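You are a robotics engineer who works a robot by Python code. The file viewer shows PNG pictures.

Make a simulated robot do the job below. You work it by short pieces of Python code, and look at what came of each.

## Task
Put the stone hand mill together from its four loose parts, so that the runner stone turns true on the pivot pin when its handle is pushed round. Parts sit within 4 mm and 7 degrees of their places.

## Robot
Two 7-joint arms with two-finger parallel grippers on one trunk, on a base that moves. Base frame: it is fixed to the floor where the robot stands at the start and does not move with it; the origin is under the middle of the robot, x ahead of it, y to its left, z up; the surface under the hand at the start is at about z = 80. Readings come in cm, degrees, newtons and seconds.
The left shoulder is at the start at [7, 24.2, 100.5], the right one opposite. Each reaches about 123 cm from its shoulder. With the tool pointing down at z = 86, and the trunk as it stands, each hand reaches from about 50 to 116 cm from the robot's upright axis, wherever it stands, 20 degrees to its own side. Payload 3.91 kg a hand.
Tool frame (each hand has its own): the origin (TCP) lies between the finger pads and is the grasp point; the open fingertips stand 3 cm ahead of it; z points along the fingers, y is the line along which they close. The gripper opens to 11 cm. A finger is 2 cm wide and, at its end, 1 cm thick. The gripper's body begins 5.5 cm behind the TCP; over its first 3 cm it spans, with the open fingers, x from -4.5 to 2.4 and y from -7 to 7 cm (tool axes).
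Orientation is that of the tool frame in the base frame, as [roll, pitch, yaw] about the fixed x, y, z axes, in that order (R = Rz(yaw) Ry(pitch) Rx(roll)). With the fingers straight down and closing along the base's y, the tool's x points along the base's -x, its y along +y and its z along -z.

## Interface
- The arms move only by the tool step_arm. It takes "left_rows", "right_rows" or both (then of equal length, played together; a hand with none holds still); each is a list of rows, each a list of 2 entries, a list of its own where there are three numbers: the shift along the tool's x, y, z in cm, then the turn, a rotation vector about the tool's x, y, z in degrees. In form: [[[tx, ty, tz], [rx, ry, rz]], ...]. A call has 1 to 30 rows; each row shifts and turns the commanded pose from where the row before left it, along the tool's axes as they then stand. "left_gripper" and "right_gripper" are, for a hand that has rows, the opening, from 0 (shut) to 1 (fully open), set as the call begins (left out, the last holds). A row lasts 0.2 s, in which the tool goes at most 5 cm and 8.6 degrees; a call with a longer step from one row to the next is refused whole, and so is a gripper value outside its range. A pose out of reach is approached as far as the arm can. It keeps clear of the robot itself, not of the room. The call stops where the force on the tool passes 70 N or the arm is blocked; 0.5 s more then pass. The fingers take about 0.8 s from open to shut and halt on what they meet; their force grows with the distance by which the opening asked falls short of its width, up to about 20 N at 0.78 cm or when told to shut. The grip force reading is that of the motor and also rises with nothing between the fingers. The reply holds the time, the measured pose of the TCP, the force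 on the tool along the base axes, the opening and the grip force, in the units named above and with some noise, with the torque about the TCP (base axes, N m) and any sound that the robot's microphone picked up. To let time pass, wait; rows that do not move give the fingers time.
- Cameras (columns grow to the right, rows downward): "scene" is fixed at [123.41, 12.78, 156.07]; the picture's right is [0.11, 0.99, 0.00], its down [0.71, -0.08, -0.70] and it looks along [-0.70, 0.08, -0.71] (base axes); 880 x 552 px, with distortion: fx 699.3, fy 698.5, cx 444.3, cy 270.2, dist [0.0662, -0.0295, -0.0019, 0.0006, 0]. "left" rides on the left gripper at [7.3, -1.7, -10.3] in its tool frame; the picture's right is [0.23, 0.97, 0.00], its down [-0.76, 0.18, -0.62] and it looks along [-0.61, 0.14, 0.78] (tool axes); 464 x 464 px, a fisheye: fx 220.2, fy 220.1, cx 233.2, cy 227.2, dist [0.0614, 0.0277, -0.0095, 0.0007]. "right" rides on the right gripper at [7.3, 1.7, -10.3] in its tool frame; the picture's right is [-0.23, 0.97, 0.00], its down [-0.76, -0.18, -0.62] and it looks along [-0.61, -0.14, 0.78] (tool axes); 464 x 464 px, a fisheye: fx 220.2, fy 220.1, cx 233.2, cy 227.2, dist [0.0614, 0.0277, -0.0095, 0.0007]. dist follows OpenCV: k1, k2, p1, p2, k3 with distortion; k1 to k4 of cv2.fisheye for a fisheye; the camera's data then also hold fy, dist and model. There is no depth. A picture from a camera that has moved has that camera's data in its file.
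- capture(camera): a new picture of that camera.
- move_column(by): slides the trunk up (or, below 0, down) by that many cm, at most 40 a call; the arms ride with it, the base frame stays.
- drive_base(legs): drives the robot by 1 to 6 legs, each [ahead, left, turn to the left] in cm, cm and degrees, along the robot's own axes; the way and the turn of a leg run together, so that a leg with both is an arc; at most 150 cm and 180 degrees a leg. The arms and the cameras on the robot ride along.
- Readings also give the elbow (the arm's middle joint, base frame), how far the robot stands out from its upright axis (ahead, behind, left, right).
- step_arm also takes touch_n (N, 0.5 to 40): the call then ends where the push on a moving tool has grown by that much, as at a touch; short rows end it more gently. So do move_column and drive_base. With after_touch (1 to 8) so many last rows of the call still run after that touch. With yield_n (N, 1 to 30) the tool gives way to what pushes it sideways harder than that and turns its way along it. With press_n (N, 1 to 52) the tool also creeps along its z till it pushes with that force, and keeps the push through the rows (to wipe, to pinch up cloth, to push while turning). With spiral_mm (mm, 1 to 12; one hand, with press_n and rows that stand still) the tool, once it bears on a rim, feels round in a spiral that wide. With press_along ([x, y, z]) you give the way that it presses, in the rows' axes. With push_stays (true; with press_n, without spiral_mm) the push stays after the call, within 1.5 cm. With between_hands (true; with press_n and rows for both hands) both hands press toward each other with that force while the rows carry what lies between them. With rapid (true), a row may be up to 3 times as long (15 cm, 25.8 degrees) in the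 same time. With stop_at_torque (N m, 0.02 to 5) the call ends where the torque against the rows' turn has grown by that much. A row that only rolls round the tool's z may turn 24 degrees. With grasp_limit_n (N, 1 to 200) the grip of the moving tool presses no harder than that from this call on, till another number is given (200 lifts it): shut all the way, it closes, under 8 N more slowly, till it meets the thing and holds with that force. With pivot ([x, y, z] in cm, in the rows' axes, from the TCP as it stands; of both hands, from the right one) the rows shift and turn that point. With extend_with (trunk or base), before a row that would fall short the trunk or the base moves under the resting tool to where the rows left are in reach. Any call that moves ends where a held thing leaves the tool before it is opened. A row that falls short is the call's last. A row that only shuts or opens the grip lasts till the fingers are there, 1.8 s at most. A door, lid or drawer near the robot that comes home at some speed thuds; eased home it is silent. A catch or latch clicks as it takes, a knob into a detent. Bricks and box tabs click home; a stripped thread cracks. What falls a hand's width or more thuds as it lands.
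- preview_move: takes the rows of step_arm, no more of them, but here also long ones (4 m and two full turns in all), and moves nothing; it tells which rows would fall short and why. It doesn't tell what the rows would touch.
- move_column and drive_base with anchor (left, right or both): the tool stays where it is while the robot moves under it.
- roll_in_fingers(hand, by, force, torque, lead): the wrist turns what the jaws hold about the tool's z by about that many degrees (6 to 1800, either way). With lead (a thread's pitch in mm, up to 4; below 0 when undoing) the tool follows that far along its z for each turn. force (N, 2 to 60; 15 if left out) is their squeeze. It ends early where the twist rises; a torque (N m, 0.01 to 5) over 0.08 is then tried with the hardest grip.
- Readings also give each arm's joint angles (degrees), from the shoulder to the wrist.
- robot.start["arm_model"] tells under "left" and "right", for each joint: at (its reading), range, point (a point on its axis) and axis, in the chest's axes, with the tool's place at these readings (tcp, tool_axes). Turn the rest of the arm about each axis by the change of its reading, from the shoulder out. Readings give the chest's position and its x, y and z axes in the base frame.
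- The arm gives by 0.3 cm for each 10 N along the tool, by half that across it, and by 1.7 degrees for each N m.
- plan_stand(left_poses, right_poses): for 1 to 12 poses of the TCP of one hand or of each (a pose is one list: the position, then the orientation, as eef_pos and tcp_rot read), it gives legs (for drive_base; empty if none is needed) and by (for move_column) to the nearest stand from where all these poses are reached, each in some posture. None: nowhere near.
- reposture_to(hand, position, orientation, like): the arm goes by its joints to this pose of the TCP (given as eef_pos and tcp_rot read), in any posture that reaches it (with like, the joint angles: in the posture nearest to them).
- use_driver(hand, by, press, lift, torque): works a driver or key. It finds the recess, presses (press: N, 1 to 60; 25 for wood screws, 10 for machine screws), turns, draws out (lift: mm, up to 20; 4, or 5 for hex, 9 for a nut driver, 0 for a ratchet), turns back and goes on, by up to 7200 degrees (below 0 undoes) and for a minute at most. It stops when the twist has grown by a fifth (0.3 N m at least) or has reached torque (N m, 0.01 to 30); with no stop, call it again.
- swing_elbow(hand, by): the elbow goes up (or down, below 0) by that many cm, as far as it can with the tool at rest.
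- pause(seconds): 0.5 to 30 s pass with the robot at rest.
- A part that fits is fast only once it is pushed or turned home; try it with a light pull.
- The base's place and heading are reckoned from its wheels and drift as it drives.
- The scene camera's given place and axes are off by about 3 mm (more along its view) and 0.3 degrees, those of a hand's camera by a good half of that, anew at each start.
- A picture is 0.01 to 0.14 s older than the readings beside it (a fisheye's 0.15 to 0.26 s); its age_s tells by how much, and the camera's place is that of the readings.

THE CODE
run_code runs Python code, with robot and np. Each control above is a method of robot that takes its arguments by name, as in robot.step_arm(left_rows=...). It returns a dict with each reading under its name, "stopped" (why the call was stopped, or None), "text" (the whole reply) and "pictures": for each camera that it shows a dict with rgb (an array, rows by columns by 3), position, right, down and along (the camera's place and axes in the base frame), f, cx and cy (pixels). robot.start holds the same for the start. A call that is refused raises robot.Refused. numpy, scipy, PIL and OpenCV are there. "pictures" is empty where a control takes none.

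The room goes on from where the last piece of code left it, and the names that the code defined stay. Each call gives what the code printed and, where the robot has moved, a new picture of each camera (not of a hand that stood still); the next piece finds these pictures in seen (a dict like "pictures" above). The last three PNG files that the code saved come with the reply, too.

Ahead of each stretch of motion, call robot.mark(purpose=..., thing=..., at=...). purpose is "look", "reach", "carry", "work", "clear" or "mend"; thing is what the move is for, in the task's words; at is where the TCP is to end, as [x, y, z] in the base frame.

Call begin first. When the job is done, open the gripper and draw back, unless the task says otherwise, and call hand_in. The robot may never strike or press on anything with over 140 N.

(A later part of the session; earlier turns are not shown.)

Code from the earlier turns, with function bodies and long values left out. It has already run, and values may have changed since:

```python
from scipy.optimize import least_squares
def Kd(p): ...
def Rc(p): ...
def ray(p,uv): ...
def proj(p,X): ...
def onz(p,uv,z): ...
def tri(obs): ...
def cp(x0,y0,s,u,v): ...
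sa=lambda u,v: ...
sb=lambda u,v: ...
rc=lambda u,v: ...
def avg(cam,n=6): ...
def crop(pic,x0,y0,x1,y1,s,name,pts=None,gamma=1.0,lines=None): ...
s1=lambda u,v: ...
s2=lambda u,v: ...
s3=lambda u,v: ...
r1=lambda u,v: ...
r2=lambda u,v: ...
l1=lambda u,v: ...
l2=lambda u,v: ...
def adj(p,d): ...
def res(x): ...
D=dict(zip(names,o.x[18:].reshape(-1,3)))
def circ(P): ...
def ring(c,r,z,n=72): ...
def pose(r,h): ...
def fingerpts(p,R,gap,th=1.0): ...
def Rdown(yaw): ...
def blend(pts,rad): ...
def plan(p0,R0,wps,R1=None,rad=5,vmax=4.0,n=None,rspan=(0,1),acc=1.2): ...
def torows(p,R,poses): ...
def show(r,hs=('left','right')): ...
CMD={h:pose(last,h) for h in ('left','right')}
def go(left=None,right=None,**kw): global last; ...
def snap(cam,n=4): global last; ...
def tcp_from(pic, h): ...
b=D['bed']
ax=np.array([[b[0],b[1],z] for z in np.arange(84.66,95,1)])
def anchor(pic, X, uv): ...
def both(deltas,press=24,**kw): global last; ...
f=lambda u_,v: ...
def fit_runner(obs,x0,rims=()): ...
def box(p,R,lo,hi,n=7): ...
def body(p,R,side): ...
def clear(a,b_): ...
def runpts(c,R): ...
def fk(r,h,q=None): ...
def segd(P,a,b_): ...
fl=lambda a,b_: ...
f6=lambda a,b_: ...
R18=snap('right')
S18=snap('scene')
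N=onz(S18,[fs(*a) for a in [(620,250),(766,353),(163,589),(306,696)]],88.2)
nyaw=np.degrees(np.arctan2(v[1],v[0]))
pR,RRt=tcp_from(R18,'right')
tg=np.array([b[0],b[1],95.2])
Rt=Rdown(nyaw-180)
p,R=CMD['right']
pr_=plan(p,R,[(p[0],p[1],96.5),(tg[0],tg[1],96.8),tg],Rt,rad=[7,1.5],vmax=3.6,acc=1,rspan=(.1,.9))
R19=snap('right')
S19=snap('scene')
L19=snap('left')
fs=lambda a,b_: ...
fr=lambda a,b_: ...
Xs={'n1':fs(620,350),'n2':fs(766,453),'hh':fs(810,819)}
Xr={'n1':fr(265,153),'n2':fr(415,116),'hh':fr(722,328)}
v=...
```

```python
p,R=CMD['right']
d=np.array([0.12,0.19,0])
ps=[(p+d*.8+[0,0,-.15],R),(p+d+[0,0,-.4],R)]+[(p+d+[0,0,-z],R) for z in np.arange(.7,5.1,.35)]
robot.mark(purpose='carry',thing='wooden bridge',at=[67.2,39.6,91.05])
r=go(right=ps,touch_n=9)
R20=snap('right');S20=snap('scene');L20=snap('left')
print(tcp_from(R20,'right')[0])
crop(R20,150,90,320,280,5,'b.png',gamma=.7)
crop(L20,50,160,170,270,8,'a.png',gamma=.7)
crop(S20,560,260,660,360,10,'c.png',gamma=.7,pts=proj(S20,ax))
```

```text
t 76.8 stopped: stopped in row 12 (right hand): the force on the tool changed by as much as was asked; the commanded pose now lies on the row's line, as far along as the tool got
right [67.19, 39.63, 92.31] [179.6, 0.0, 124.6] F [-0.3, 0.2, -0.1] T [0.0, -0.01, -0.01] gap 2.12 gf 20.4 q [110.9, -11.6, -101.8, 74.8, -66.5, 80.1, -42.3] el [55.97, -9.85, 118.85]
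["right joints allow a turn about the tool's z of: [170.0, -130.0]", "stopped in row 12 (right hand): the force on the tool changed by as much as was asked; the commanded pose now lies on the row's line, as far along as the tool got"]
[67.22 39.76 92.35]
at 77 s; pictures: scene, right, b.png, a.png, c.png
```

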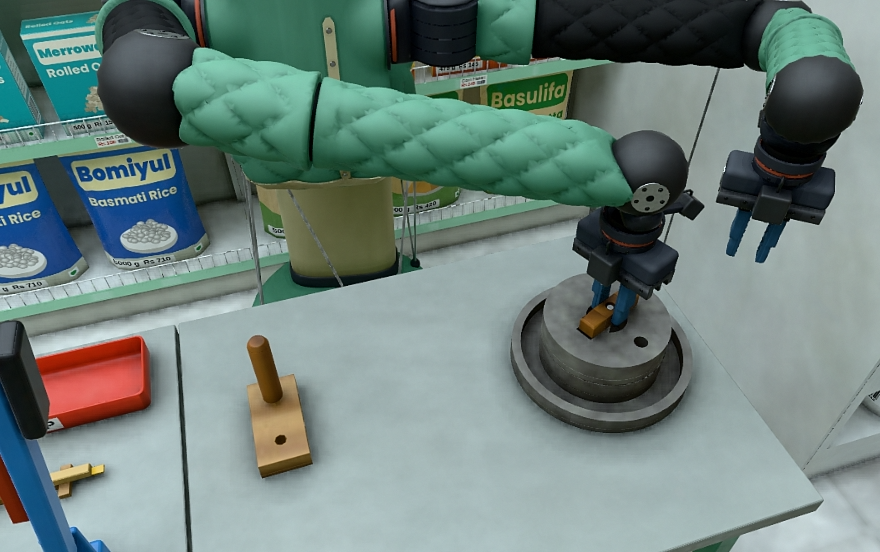

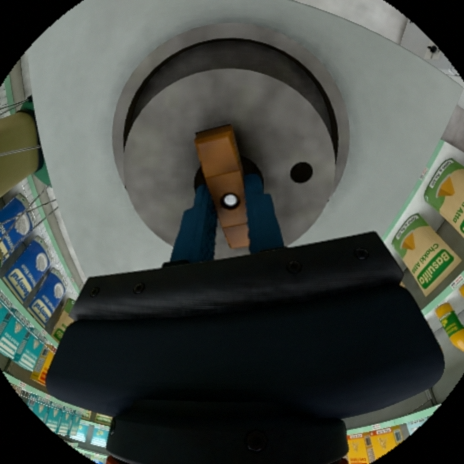

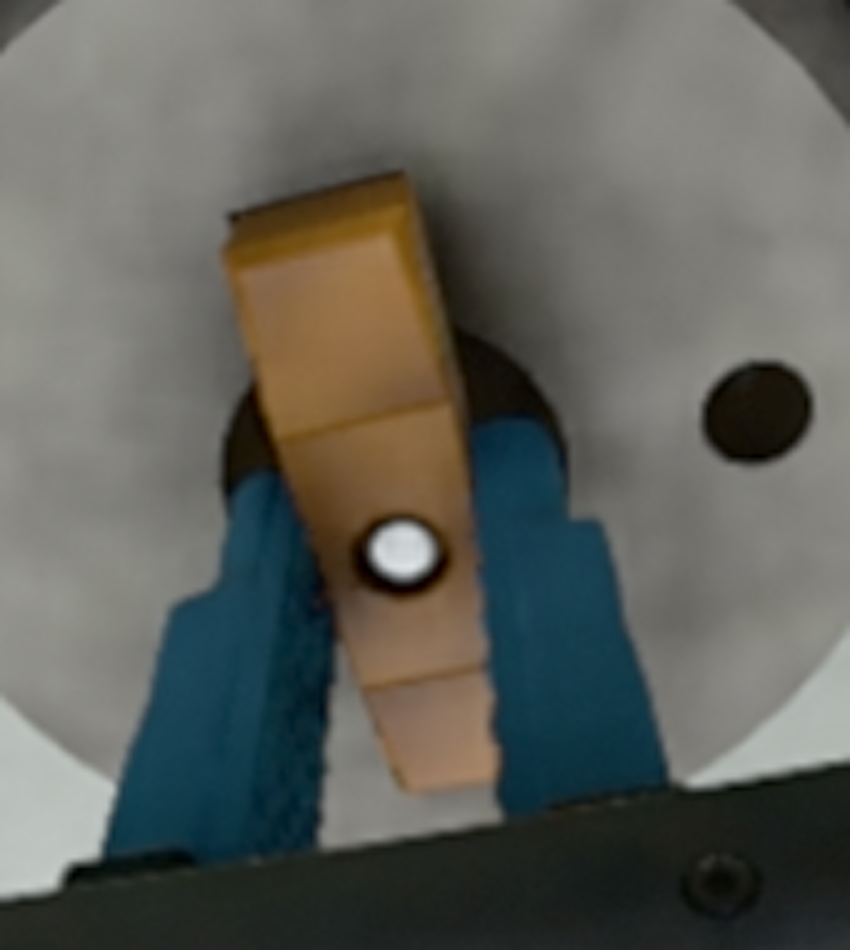

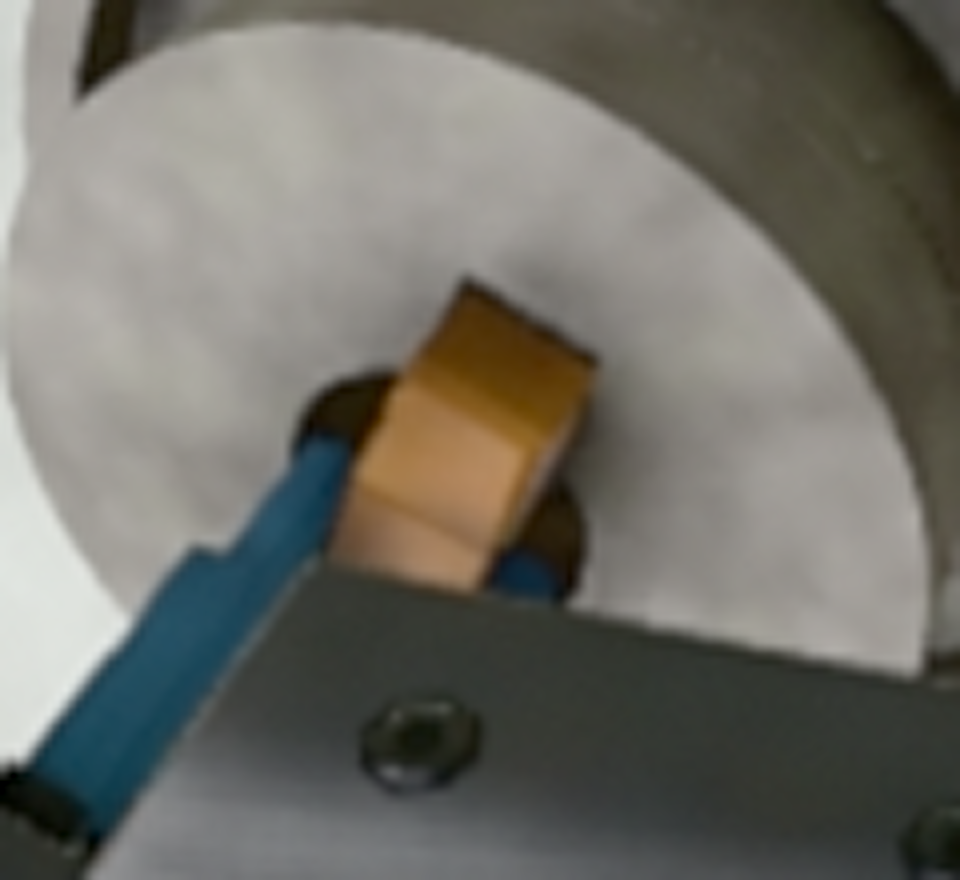

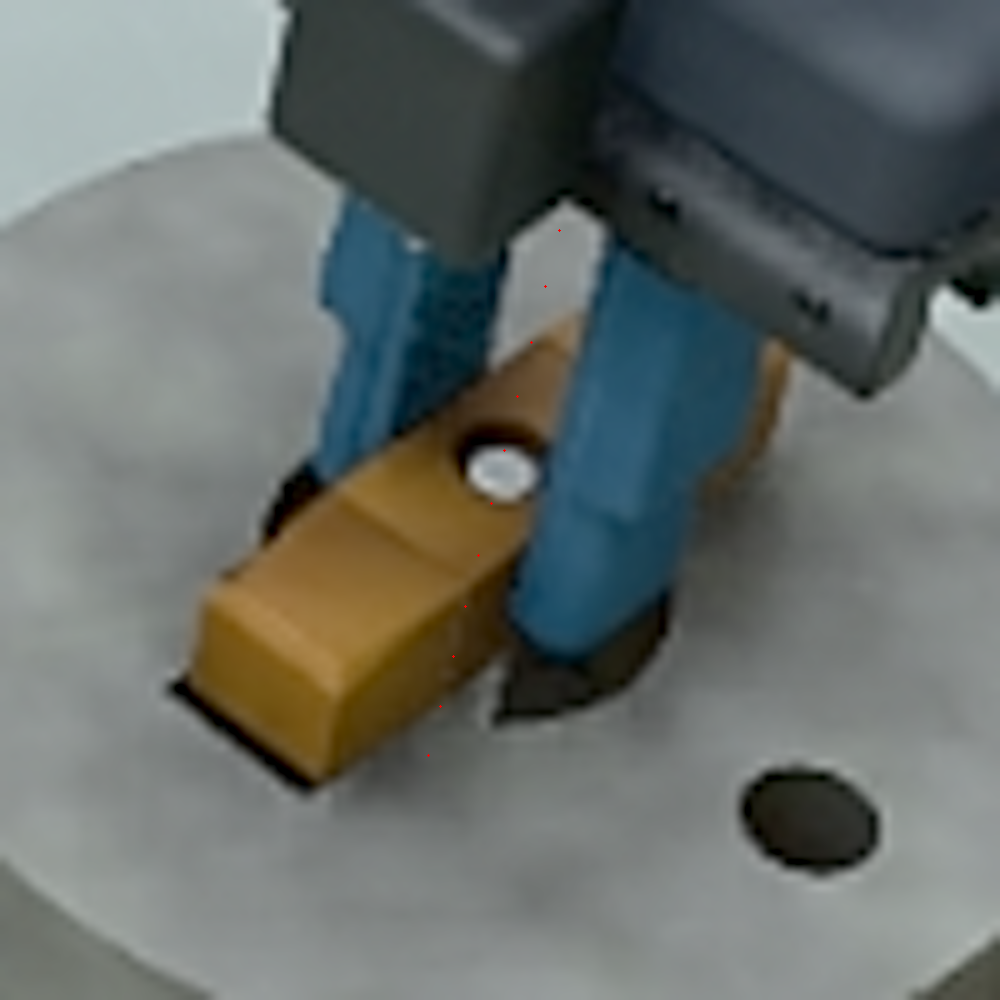

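```python
p,R=CMD['right']
d=R@np.array([-0.05,-0.125,0])
ps=[(p+d+[0,0,.03],R),(p+d,R)]+[(p+d+[0,0,-z],R) for z in np.arange(.25,2.1,.25)]
robot.mark(purpose='carry',thing='wooden bridge',at=[67.15,39.6,91.1])
r=go(right=ps,touch_n=12)
R20=snap('right');S20=snap('scene');L20=snap('left')
print(tcp_from(R20,'right')[0])
crop(R20,150,90,320,280,5,'b.png',gamma=.7)
crop(L20,50,160,170,270,8,'a.png',gamma=.7)
crop(S20,560,260,660,360,10,'c.png',gamma=.7,pts=proj(S20,ax))
```

```text
t 79.3 stopped: stopped in row 10 (right hand): the force on the tool changed by as much as was asked; the commanded pose now lies on the row's line, as far along as the tool got
right [67.07, 39.4, 91.11] [179.6, 0.0, 124.6] F [0.2, -0.8, -0.4] T [0.01, -0.01, 0.02] gap 2.11 gf 20.3 q [110.2, -11.5, -102.2, 75.2, -67.1, 79.4, -42.0] el [55.91, -9.96, 118.02]
["right joints allow a turn about the tool's z of: [180.0, -130.0]", "stopped in row 10 (right hand): the force on the tool changed by as much as was asked; the commanded pose now lies on the row's line, as far along as the tool got"]
[67.18 39.63 91.02]
at 79 s; pictures: scene, right, b.png, a.png, c.png
```

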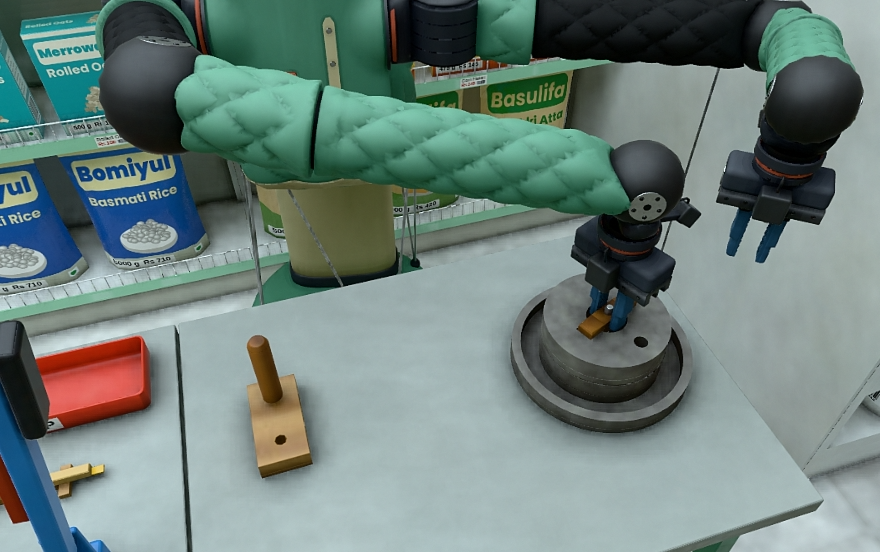

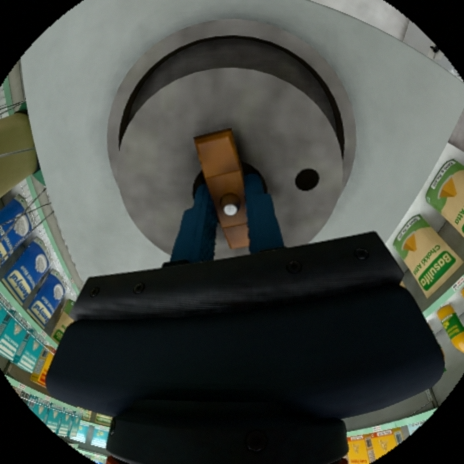

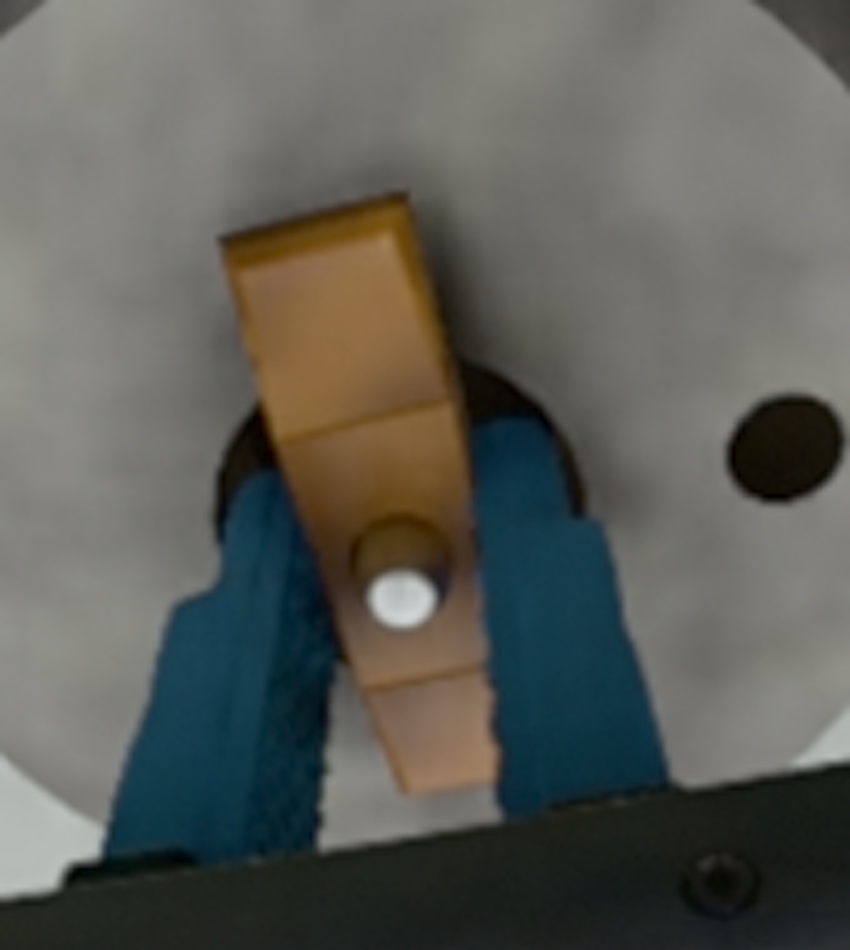

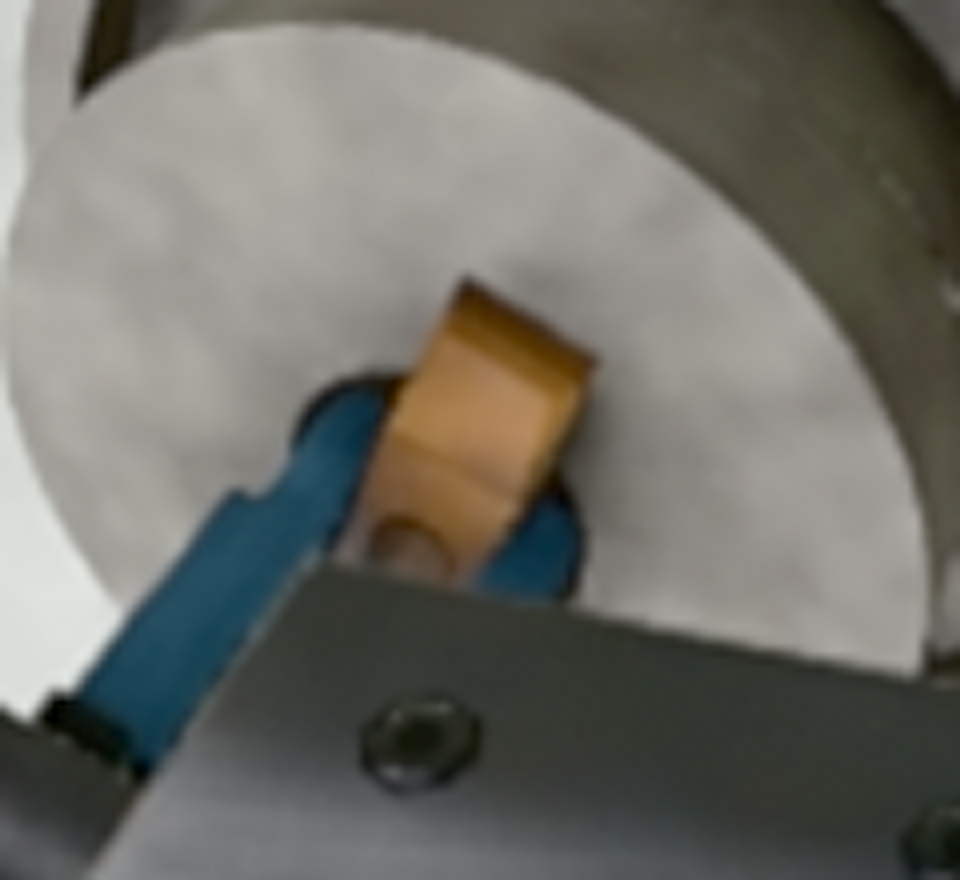

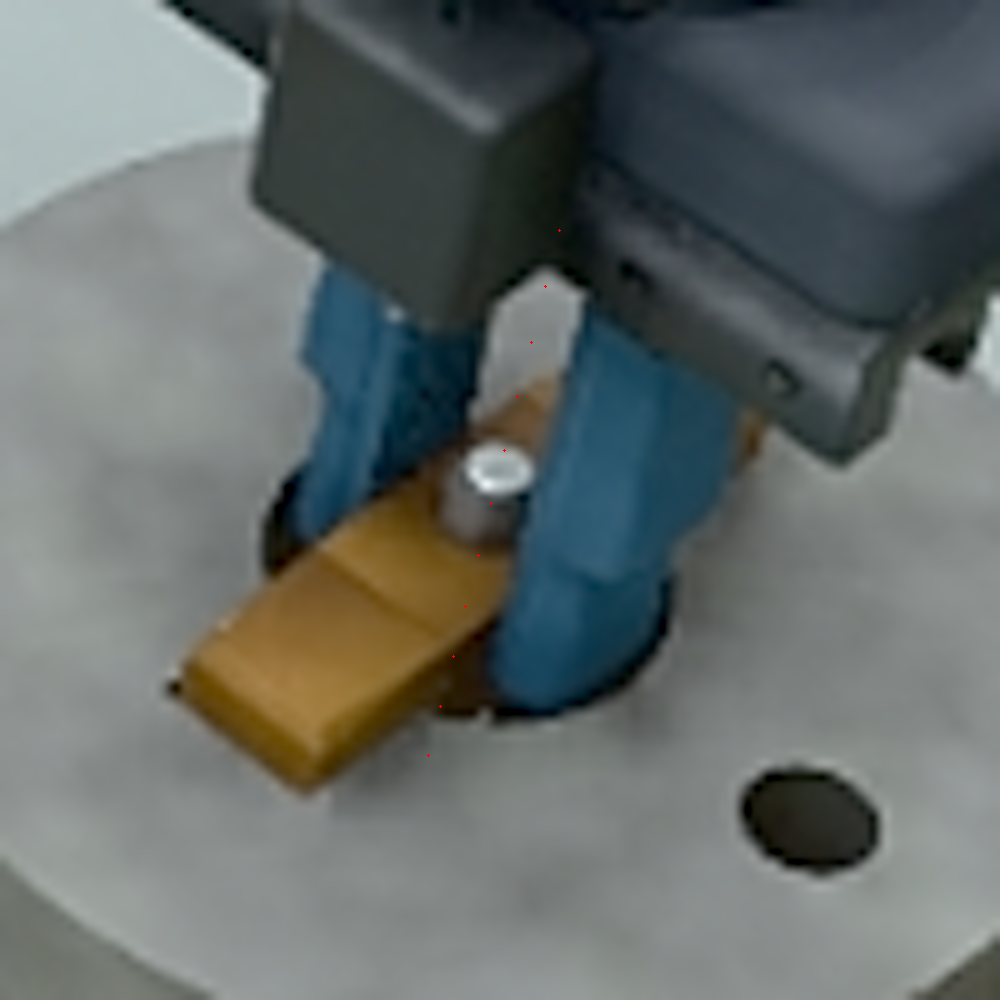

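```python
robot.mark(purpose='clear',thing='wooden bridge',at=[67.15,39.6,96])
r=go(right=[CMD['right']],right_gripper=2.62/11)
p,R=CMD['right']
th=np.array([70.68,-3.44,97.8])
pr_=plan(p,R,[(p[0],p[1],97.5),(th[0],th[1],101.5),th],Rdown(0),rad=[3.5,3],vmax=4,acc=1.1,rspan=(.12,.9))
pl_=plan(*CMD['left'],[(64,65,101)],n=len(pr_),vmax=1,acc=.5)
pv=robot.preview_move(left_rows=torows(*CMD['left'],pl_),right_rows=torows(p,R,pr_))['text'];print(len(pr_),pv)
if 'every row' in pv:
    robot.mark(purpose='reach',thing='handle',at=list(th))
    r=go(left=pl_,right=pr_+[pr_[-1]])
    R21=snap('right');S21=snap('scene');L21=snap('left')
    print(tcp_from(R21,'right')[0])
    crop(R21,150,90,320,280,5,'b.png',gamma=.7,pts=proj(R21,[D[k] for k in ['han','k1','k2','k3','k4']]))
    crop(S21,210,290,330,430,7,'a.png',gamma=.7,pts=proj(S21,[D['han']]))
    crop(S21,560,260,660,360,10,'c.png',gamma=.7,pts=proj(S21,ax))
```

```text
t 79.9 stopped: None
right [67.05, 39.38, 91.09] [179.7, 0.0, 124.5] F [-0.2, -2.4, -1.1] T [-0.03, 0.02, -0.03] gap 2.58 gf 0.1 q [110.2, -11.6, -102.2, 75.1, -67.0, 79.6, -41.7] el [56.38, -9.96, 118.17]
["right joints allow a turn about the tool's z of: [180.0, -130.0]"]
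17 every row is in reach
t 83.8 stopped: None
left [63.98, 64.84, 100.89] [179.9, -0.2, 152.0] F [-0.6, -0.3, 0.4] T [0.0, 0.02, -0.03] gap 2.28 gf 0.0 q [88.8, 81.6, -67.0, 101.3, 93.8, -111.1, -7.7] el [18.31, 77.54, 102.31]
right [70.5, -3.49, 97.82] [-179.7, -0.2, 179.9] F [0.2, -0.5, 0.1] T [0.01, 0.02, 0.01] gap 2.61 gf 0.0 q [110.0, 32.8, -96.4, 106.9, -73.0, 89.5, -106.8] el [51.65, -50.46, 116.62]
["left joints allow a turn about the tool's z of: [160.0, -180.0]", "right joints allow a turn about the tool's z of: [300.0, -60.0]"]
[70.5  -3.37 97.87]
at 84 s; pictures: scene, right, left, b.png, a.png, c.png
```

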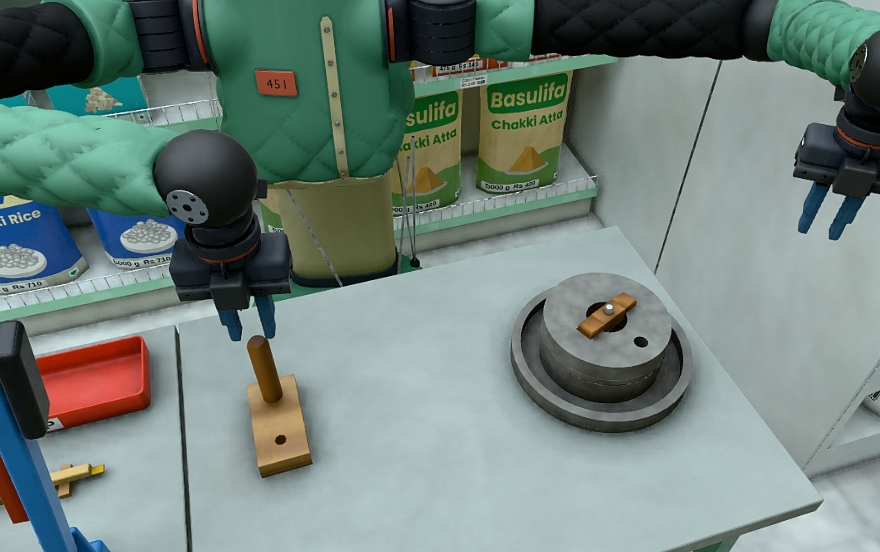

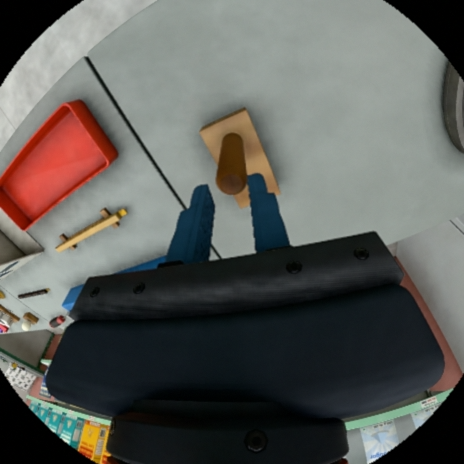

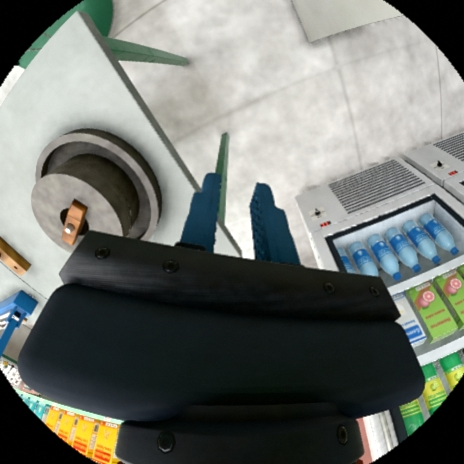

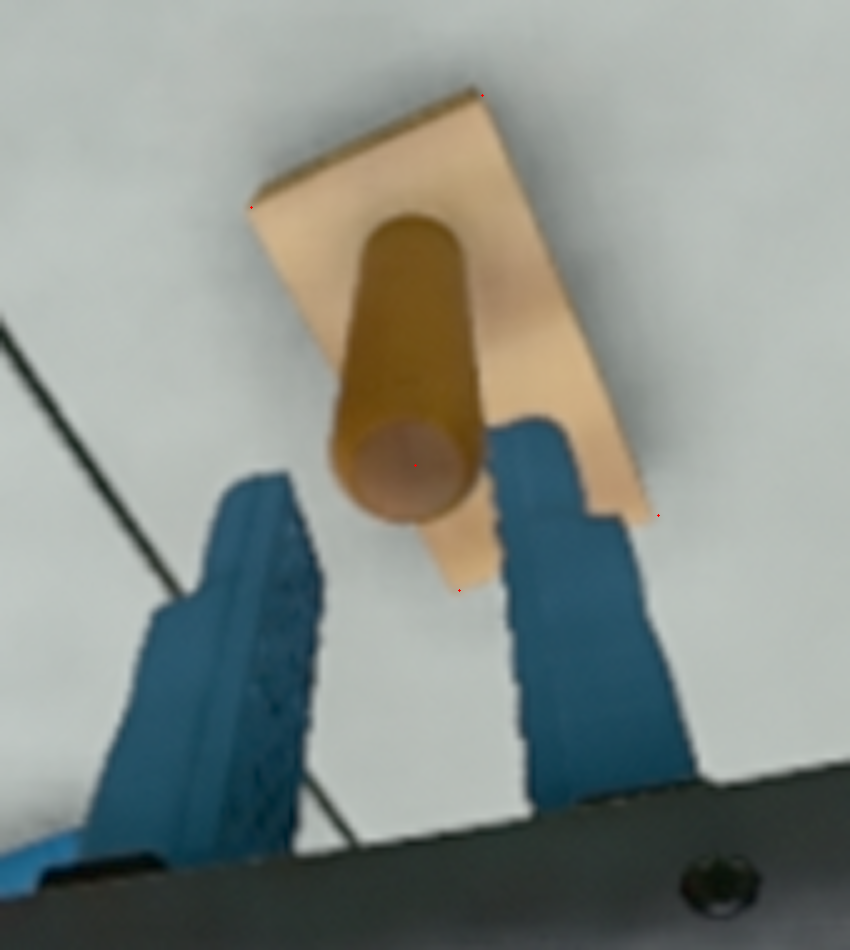

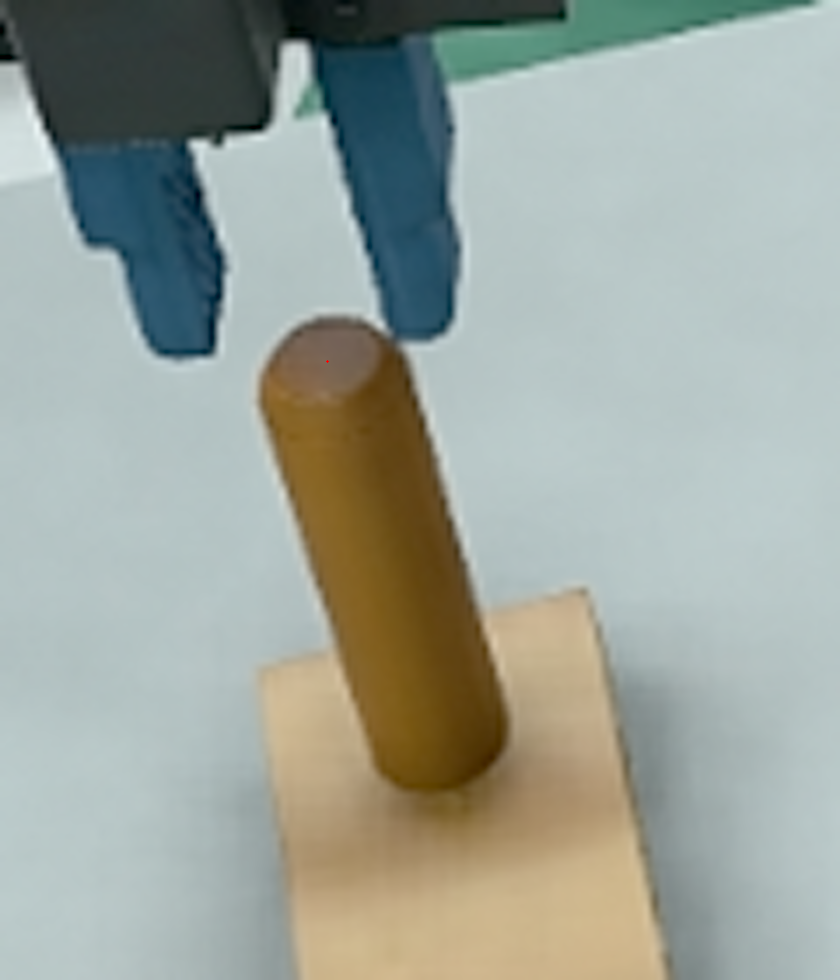

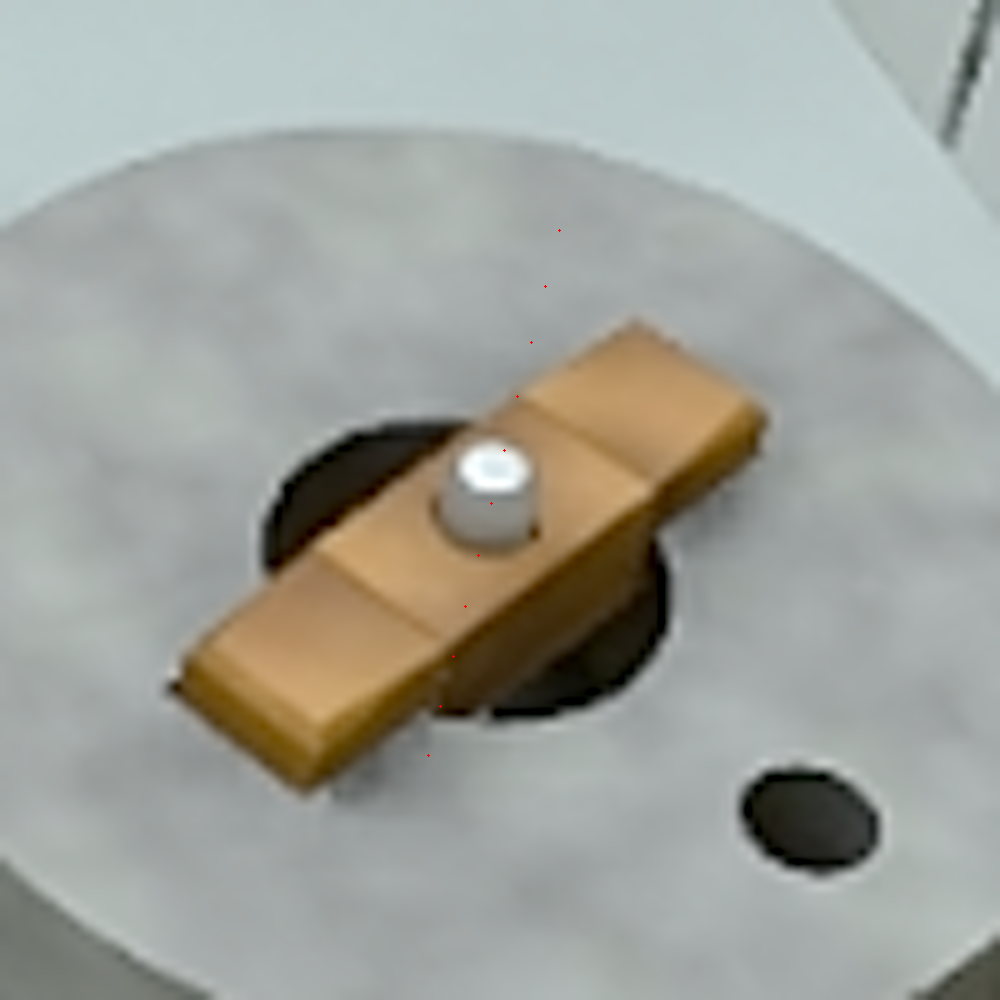

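```python
pR,RRt=tcp_from(R21,'right')
H=onz(R21,cp(150,90,5,410,470),93.4)[0];print(H)
CMD['right']=(pR,RRt)
tgt=np.array([H[0],H[1]+.15,90.0])
ps=[(pR+(tgt-pR)*[f_,f_,0]+[0,0,-z],Rdown(0)) for f_,z in ((.4,.1),(.8,.4),(1,1.0))]+[(np.r_[tgt[:2],z],Rdown(0)) for z in (95.7,94.0,92.3,91.0,90.3,90.0)]
robot.mark(purpose='reach',thing='handle',at=list(tgt))
r=go(right=ps,right_gripper=4.4/11)
r=go(right=[CMD['right']],right_gripper=0)
R22=snap('right');print(tcp_from(R22,'right')[0])
```

```text
[70.74 -3.53 93.4 ]
t 85.8 stopped: None
right [70.81, -3.45, 90.24] [179.6, -0.1, 179.9] F [0.5, 0.0, 0.3] T [0.02, -0.02, 0.03] gap 4.4 gf 0.1 q [105.4, 33.2, -99.2, 108.7, -78.2, 84.8, -105.8] el [52.93, -50.66, 113.2]
["right joints allow a turn about the tool's z of: [300.0, -60.0]"]
t 86.8 stopped: None
right [70.89, -3.34, 90.11] [179.9, -0.3, 179.9] F [1.7, 1.1, 1.3] T [0.02, -0.07, 0.02] gap 2.44 gf 20.1 q [105.4, 33.1, -99.2, 108.6, -78.1, 85.0, -105.9] el [52.63, -50.74, 112.87]
["right joints allow a turn about the tool's z of: [300.0, -60.0]"]
[70.74 -3.27 90.16]
at 87 s; pictures: scene, right
```

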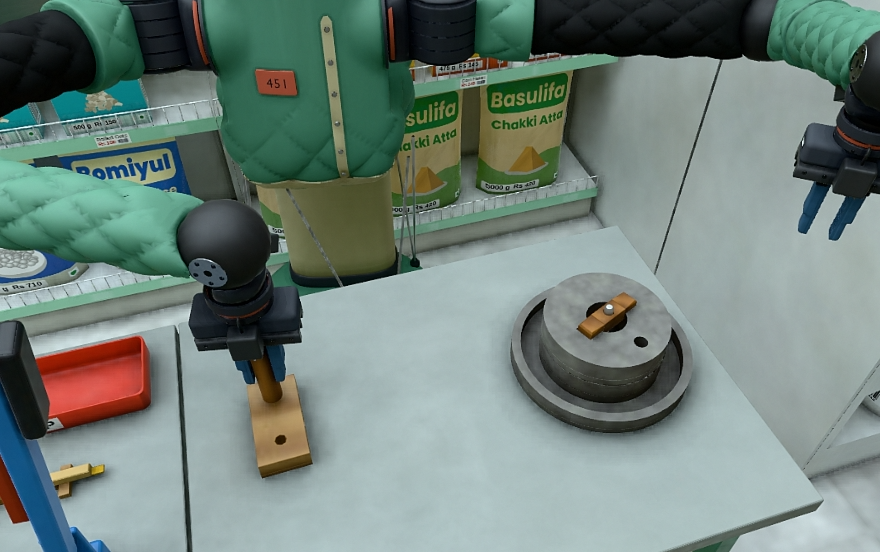

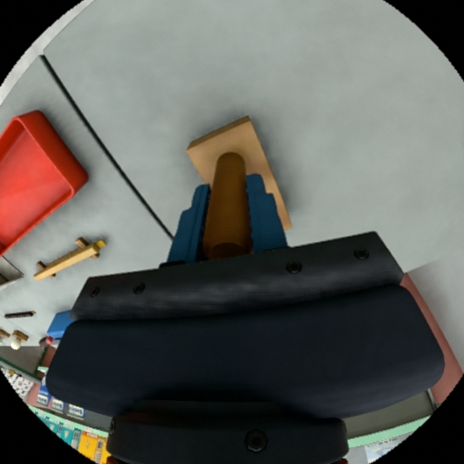

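```python
p,R=CMD['right']
robot.mark(purpose='carry',thing='handle',at=[71.6,42.55,99.6])
r=go(right=[(p+[0,0,z],R) for z in (.4,1.2,2.2,3.3,4.2,4.6)])
S23=snap('scene');R23=snap('right');print(tcp_from(R23,'right')[0])
crop(S23,225,330,330,485,6,'a.png',gamma=.7,pts=proj(S23,[D[k] for k in ['k1','k2','k3','k4']]+[[70.67,-3.44,z] for z in range(82,92)]))
```

```text
t 88.4 stopped: None
right [70.9, -3.45, 94.87] [179.9, -0.4, 179.9] F [0.0, -0.2, 0.1] T [0.0, -0.01, -0.03] gap 2.44 gf 19.7 q [108.5, 33.0, -97.6, 107.5, -74.5, 87.5, -106.7] el [52.11, -50.65, 115.02]
["right joints allow a turn about the tool's z of: [300.0, -60.0]"]
[70.73 -3.25 94.74]
at 88 s; pictures: scene, right, a.png
```

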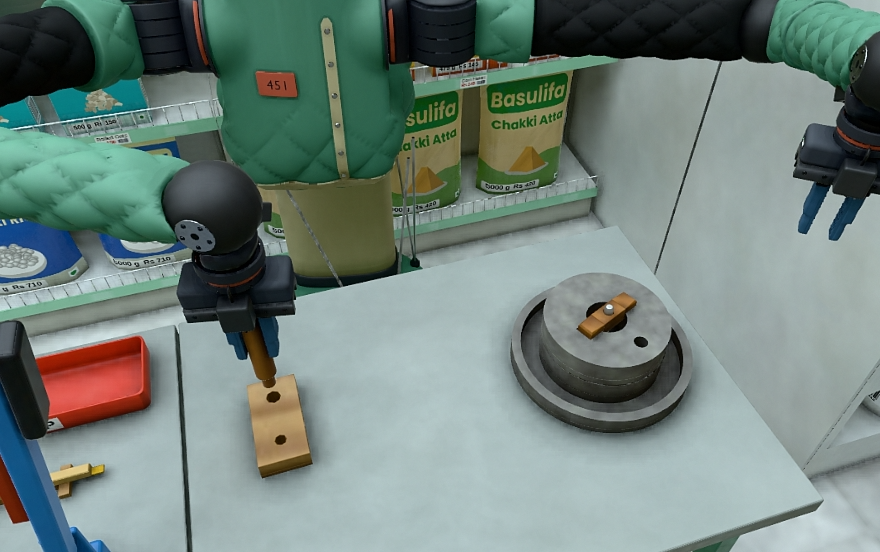

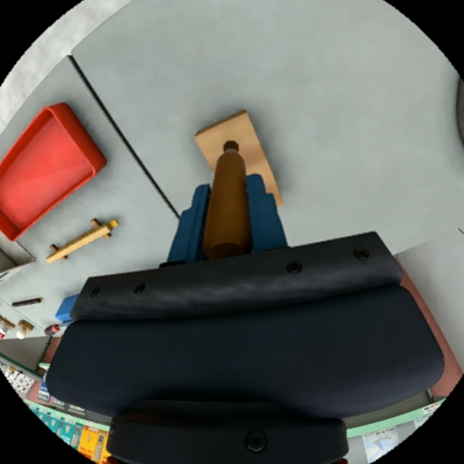

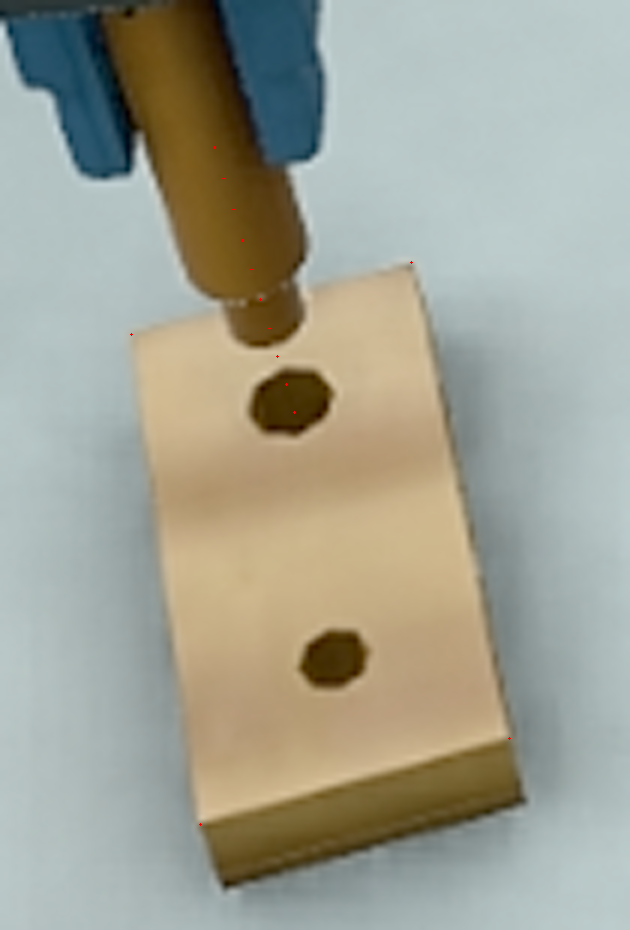

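```python
hole=onz(S21,cp(560,260,10,810,819),88.27)[0];print(hole)
p,R=CMD['right']
tg=np.array([hole[0]+.05,hole[1]+.1,98.9])
pr_=plan(p,R,[(p[0],p[1]+10,101.3),(tg[0],tg[1],101.3),tg],Rdown(0),rad=[6,2],vmax=3.8,acc=1)
print(np.array([[a[0][1],a[0][2]-9.75] for a in pr_]).T)
ang0=np.arctan2(hole[1]-b[1],hole[0]-b[0])
circ_=[(np.array([b[0]+5.39*np.cos(ang0+t),b[1]+5.39*np.sin(ang0+t),95.7]),Rdown(0)) for t in np.radians(np.arange(0,361,30))]
pv=robot.preview_move(right_rows=torows(p,R,pr_[::2]+circ_))['text'];print(len(pr_),pv,min(clear(CMD['left'],x) for x in circ_))
if 'every row' in pv:
    r=go(right=pr_+[pr_[-1]]*2)
    R24=snap('right');S24=snap('scene');L24=snap('left')
    print(tcp_from(R24,'right')[0])
    ah=np.array([[hole[0],hole[1],z] for z in np.arange(88.27,99,1)])
    crop(R24,180,100,290,220,8,'b.png',gamma=.7,pts=proj(R24,ah))
    crop(L24,40,170,140,260,10,'a.png',gamma=.7,pts=proj(L24,ah))
    crop(S24,610,280,690,360,12,'c.png',gamma=.7,pts=proj(S24,ah))
```

```text
[71.53 42.54 88.27]
[[-2.9  -1.62  0.48  3.43  6.82 10.42 14.09 17.77 21.45 25.13 28.8  32.48 36.16 39.64 42.07 42.64 42.64]
 [85.17 86.04 87.44 89.29 90.7  91.43 91.55 91.55 91.55 91.55 91.55 91.55 91.55 91.55 91.12 89.73 89.15]]
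17 every row is in reach 8.344108158914132
t 92.5 stopped: None
right [71.55, 42.53, 98.84] [179.9, -0.3, 179.9] F [0.6, 0.4, -0.2] T [0.0, -0.03, -0.02] gap 2.44 gf 20.1 q [108.6, -15.8, -94.0, 60.9, -70.1, 90.3, -103.7] el [55.47, -6.04, 116.99]
["right joints allow a turn about the tool's z of: [230.0, -60.0]"]
[71.66 42.73 98.83]
at 92 s; pictures: scene, right, b.png, a.png, c.png
```

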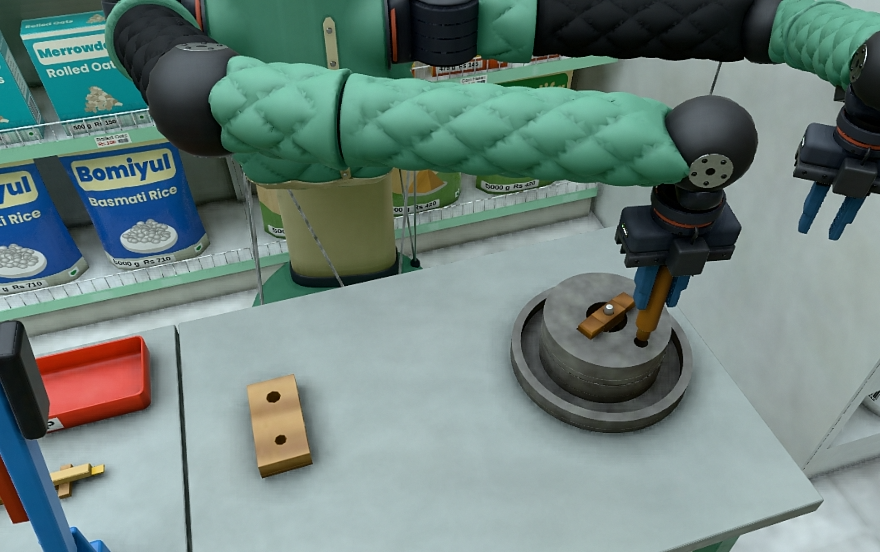

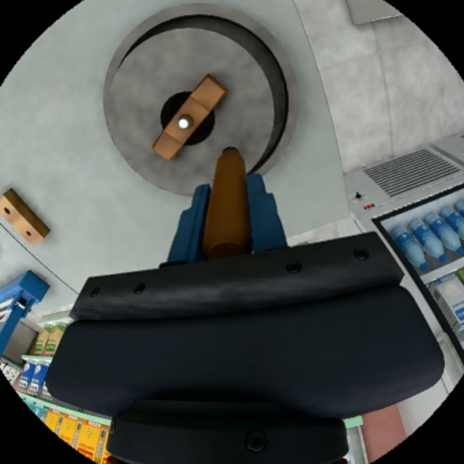

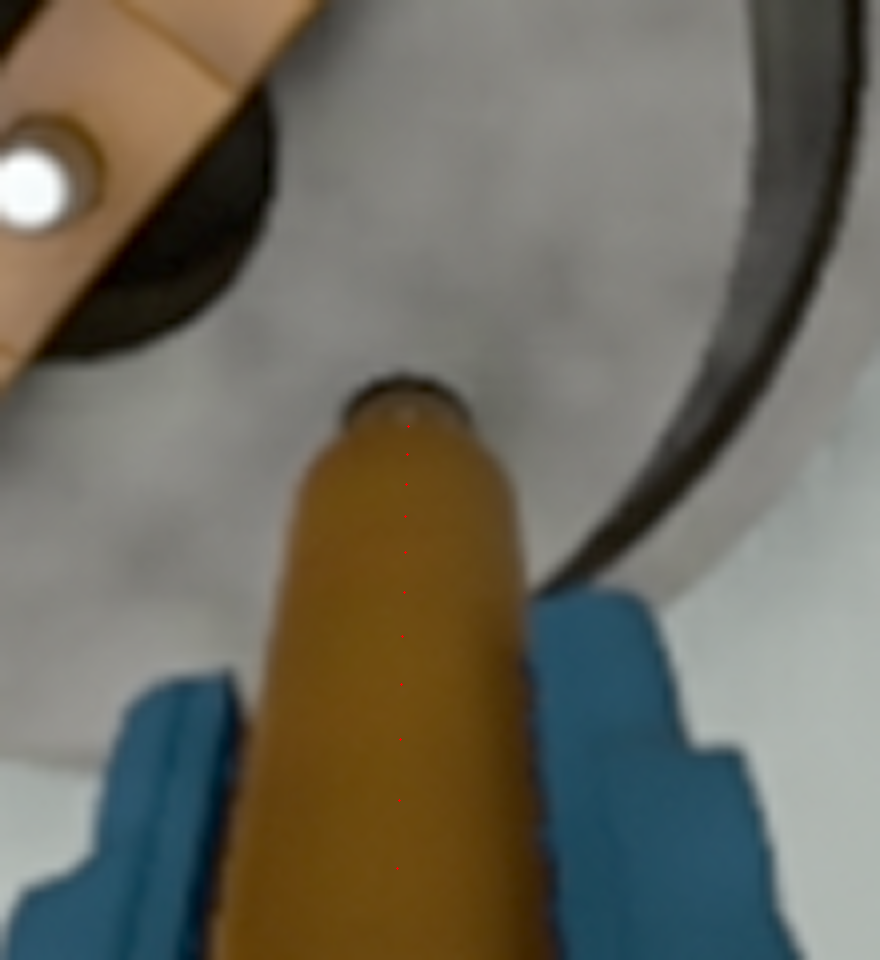

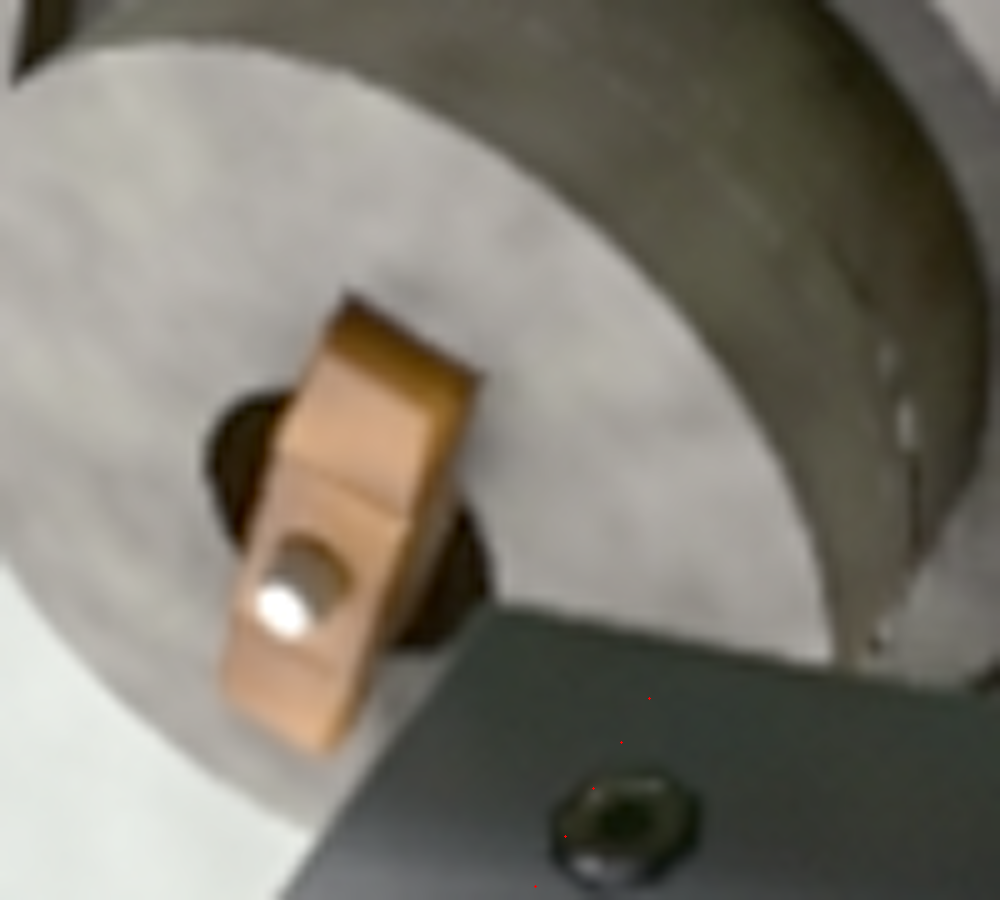

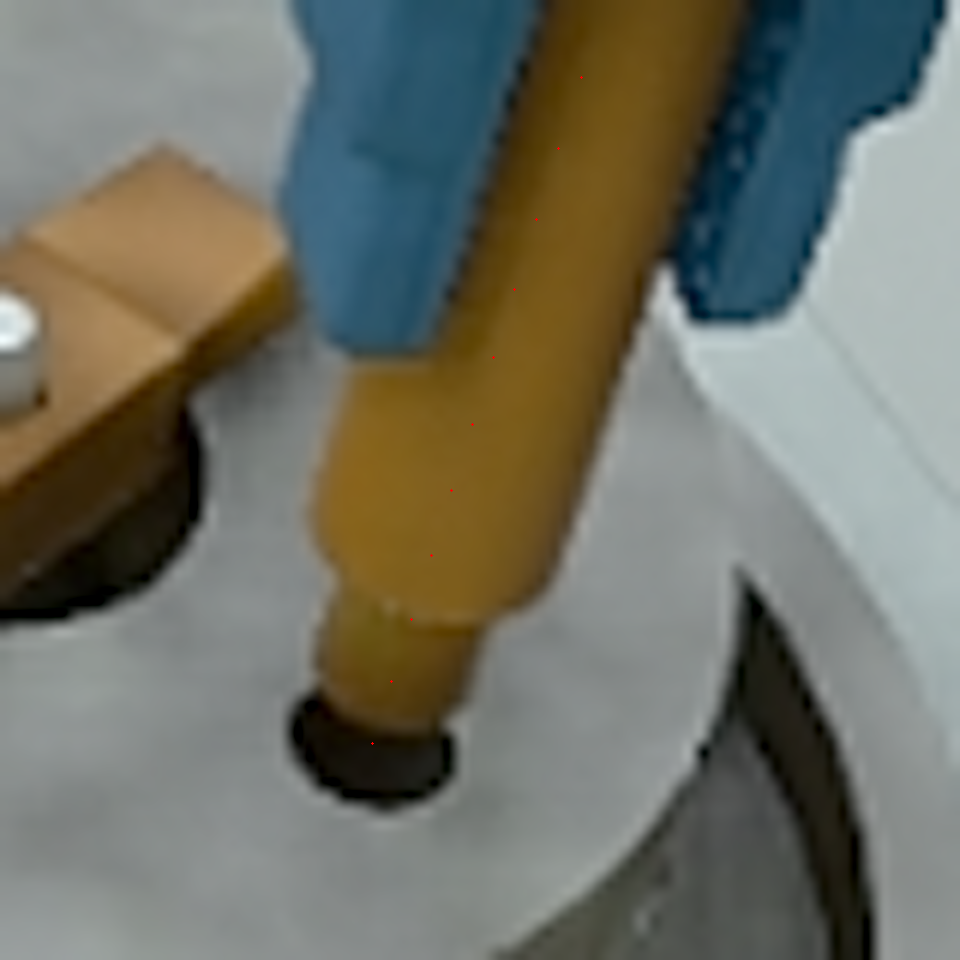

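```python
p,R=CMD['right']
d=np.array([0.05,0,0])
ps=[(p+d+[0,0,-z],R) for z in np.arange(.3,4.3,.35)]
robot.mark(purpose='carry',thing='handle',at=[71.6,42.6,95.7])
r=go(right=ps,touch_n=15)
R25=snap('right');S25=snap('scene')
print(tcp_from(R25,'right')[0])
crop(R25,180,100,290,220,8,'b.png',gamma=.7)
crop(S25,610,280,690,360,12,'c.png',gamma=.7,pts=proj(S25,np.r_[ah,ring(hole,1.25,88.27,24)]))
```

```text
t 95.7 stopped: stopped in row 12 (right hand): the force on the tool changed by as much as was asked; the commanded pose now lies on the row's line, as far along as the tool got
right [71.79, 42.67, 95.74] [-179.8, -0.1, 179.9] F [0.3, -0.2, 1.3] T [-0.08, 0.0, 0.01] gap 2.44 gf 19.9 q [106.8, -15.8, -95.3, 61.9, -71.4, 88.7, -103.1] el [56.3, -6.15, 115.23]
["right joints allow a turn about the tool's z of: [240.0, -60.0]", "stopped in row 12 (right hand): the force on the tool changed by as much as was asked; the commanded pose now lies on the row's line, as far along as the tool got"]
[71.82 42.63 95.68]
at 96 s; pictures: scene, right, b.png, c.png
```

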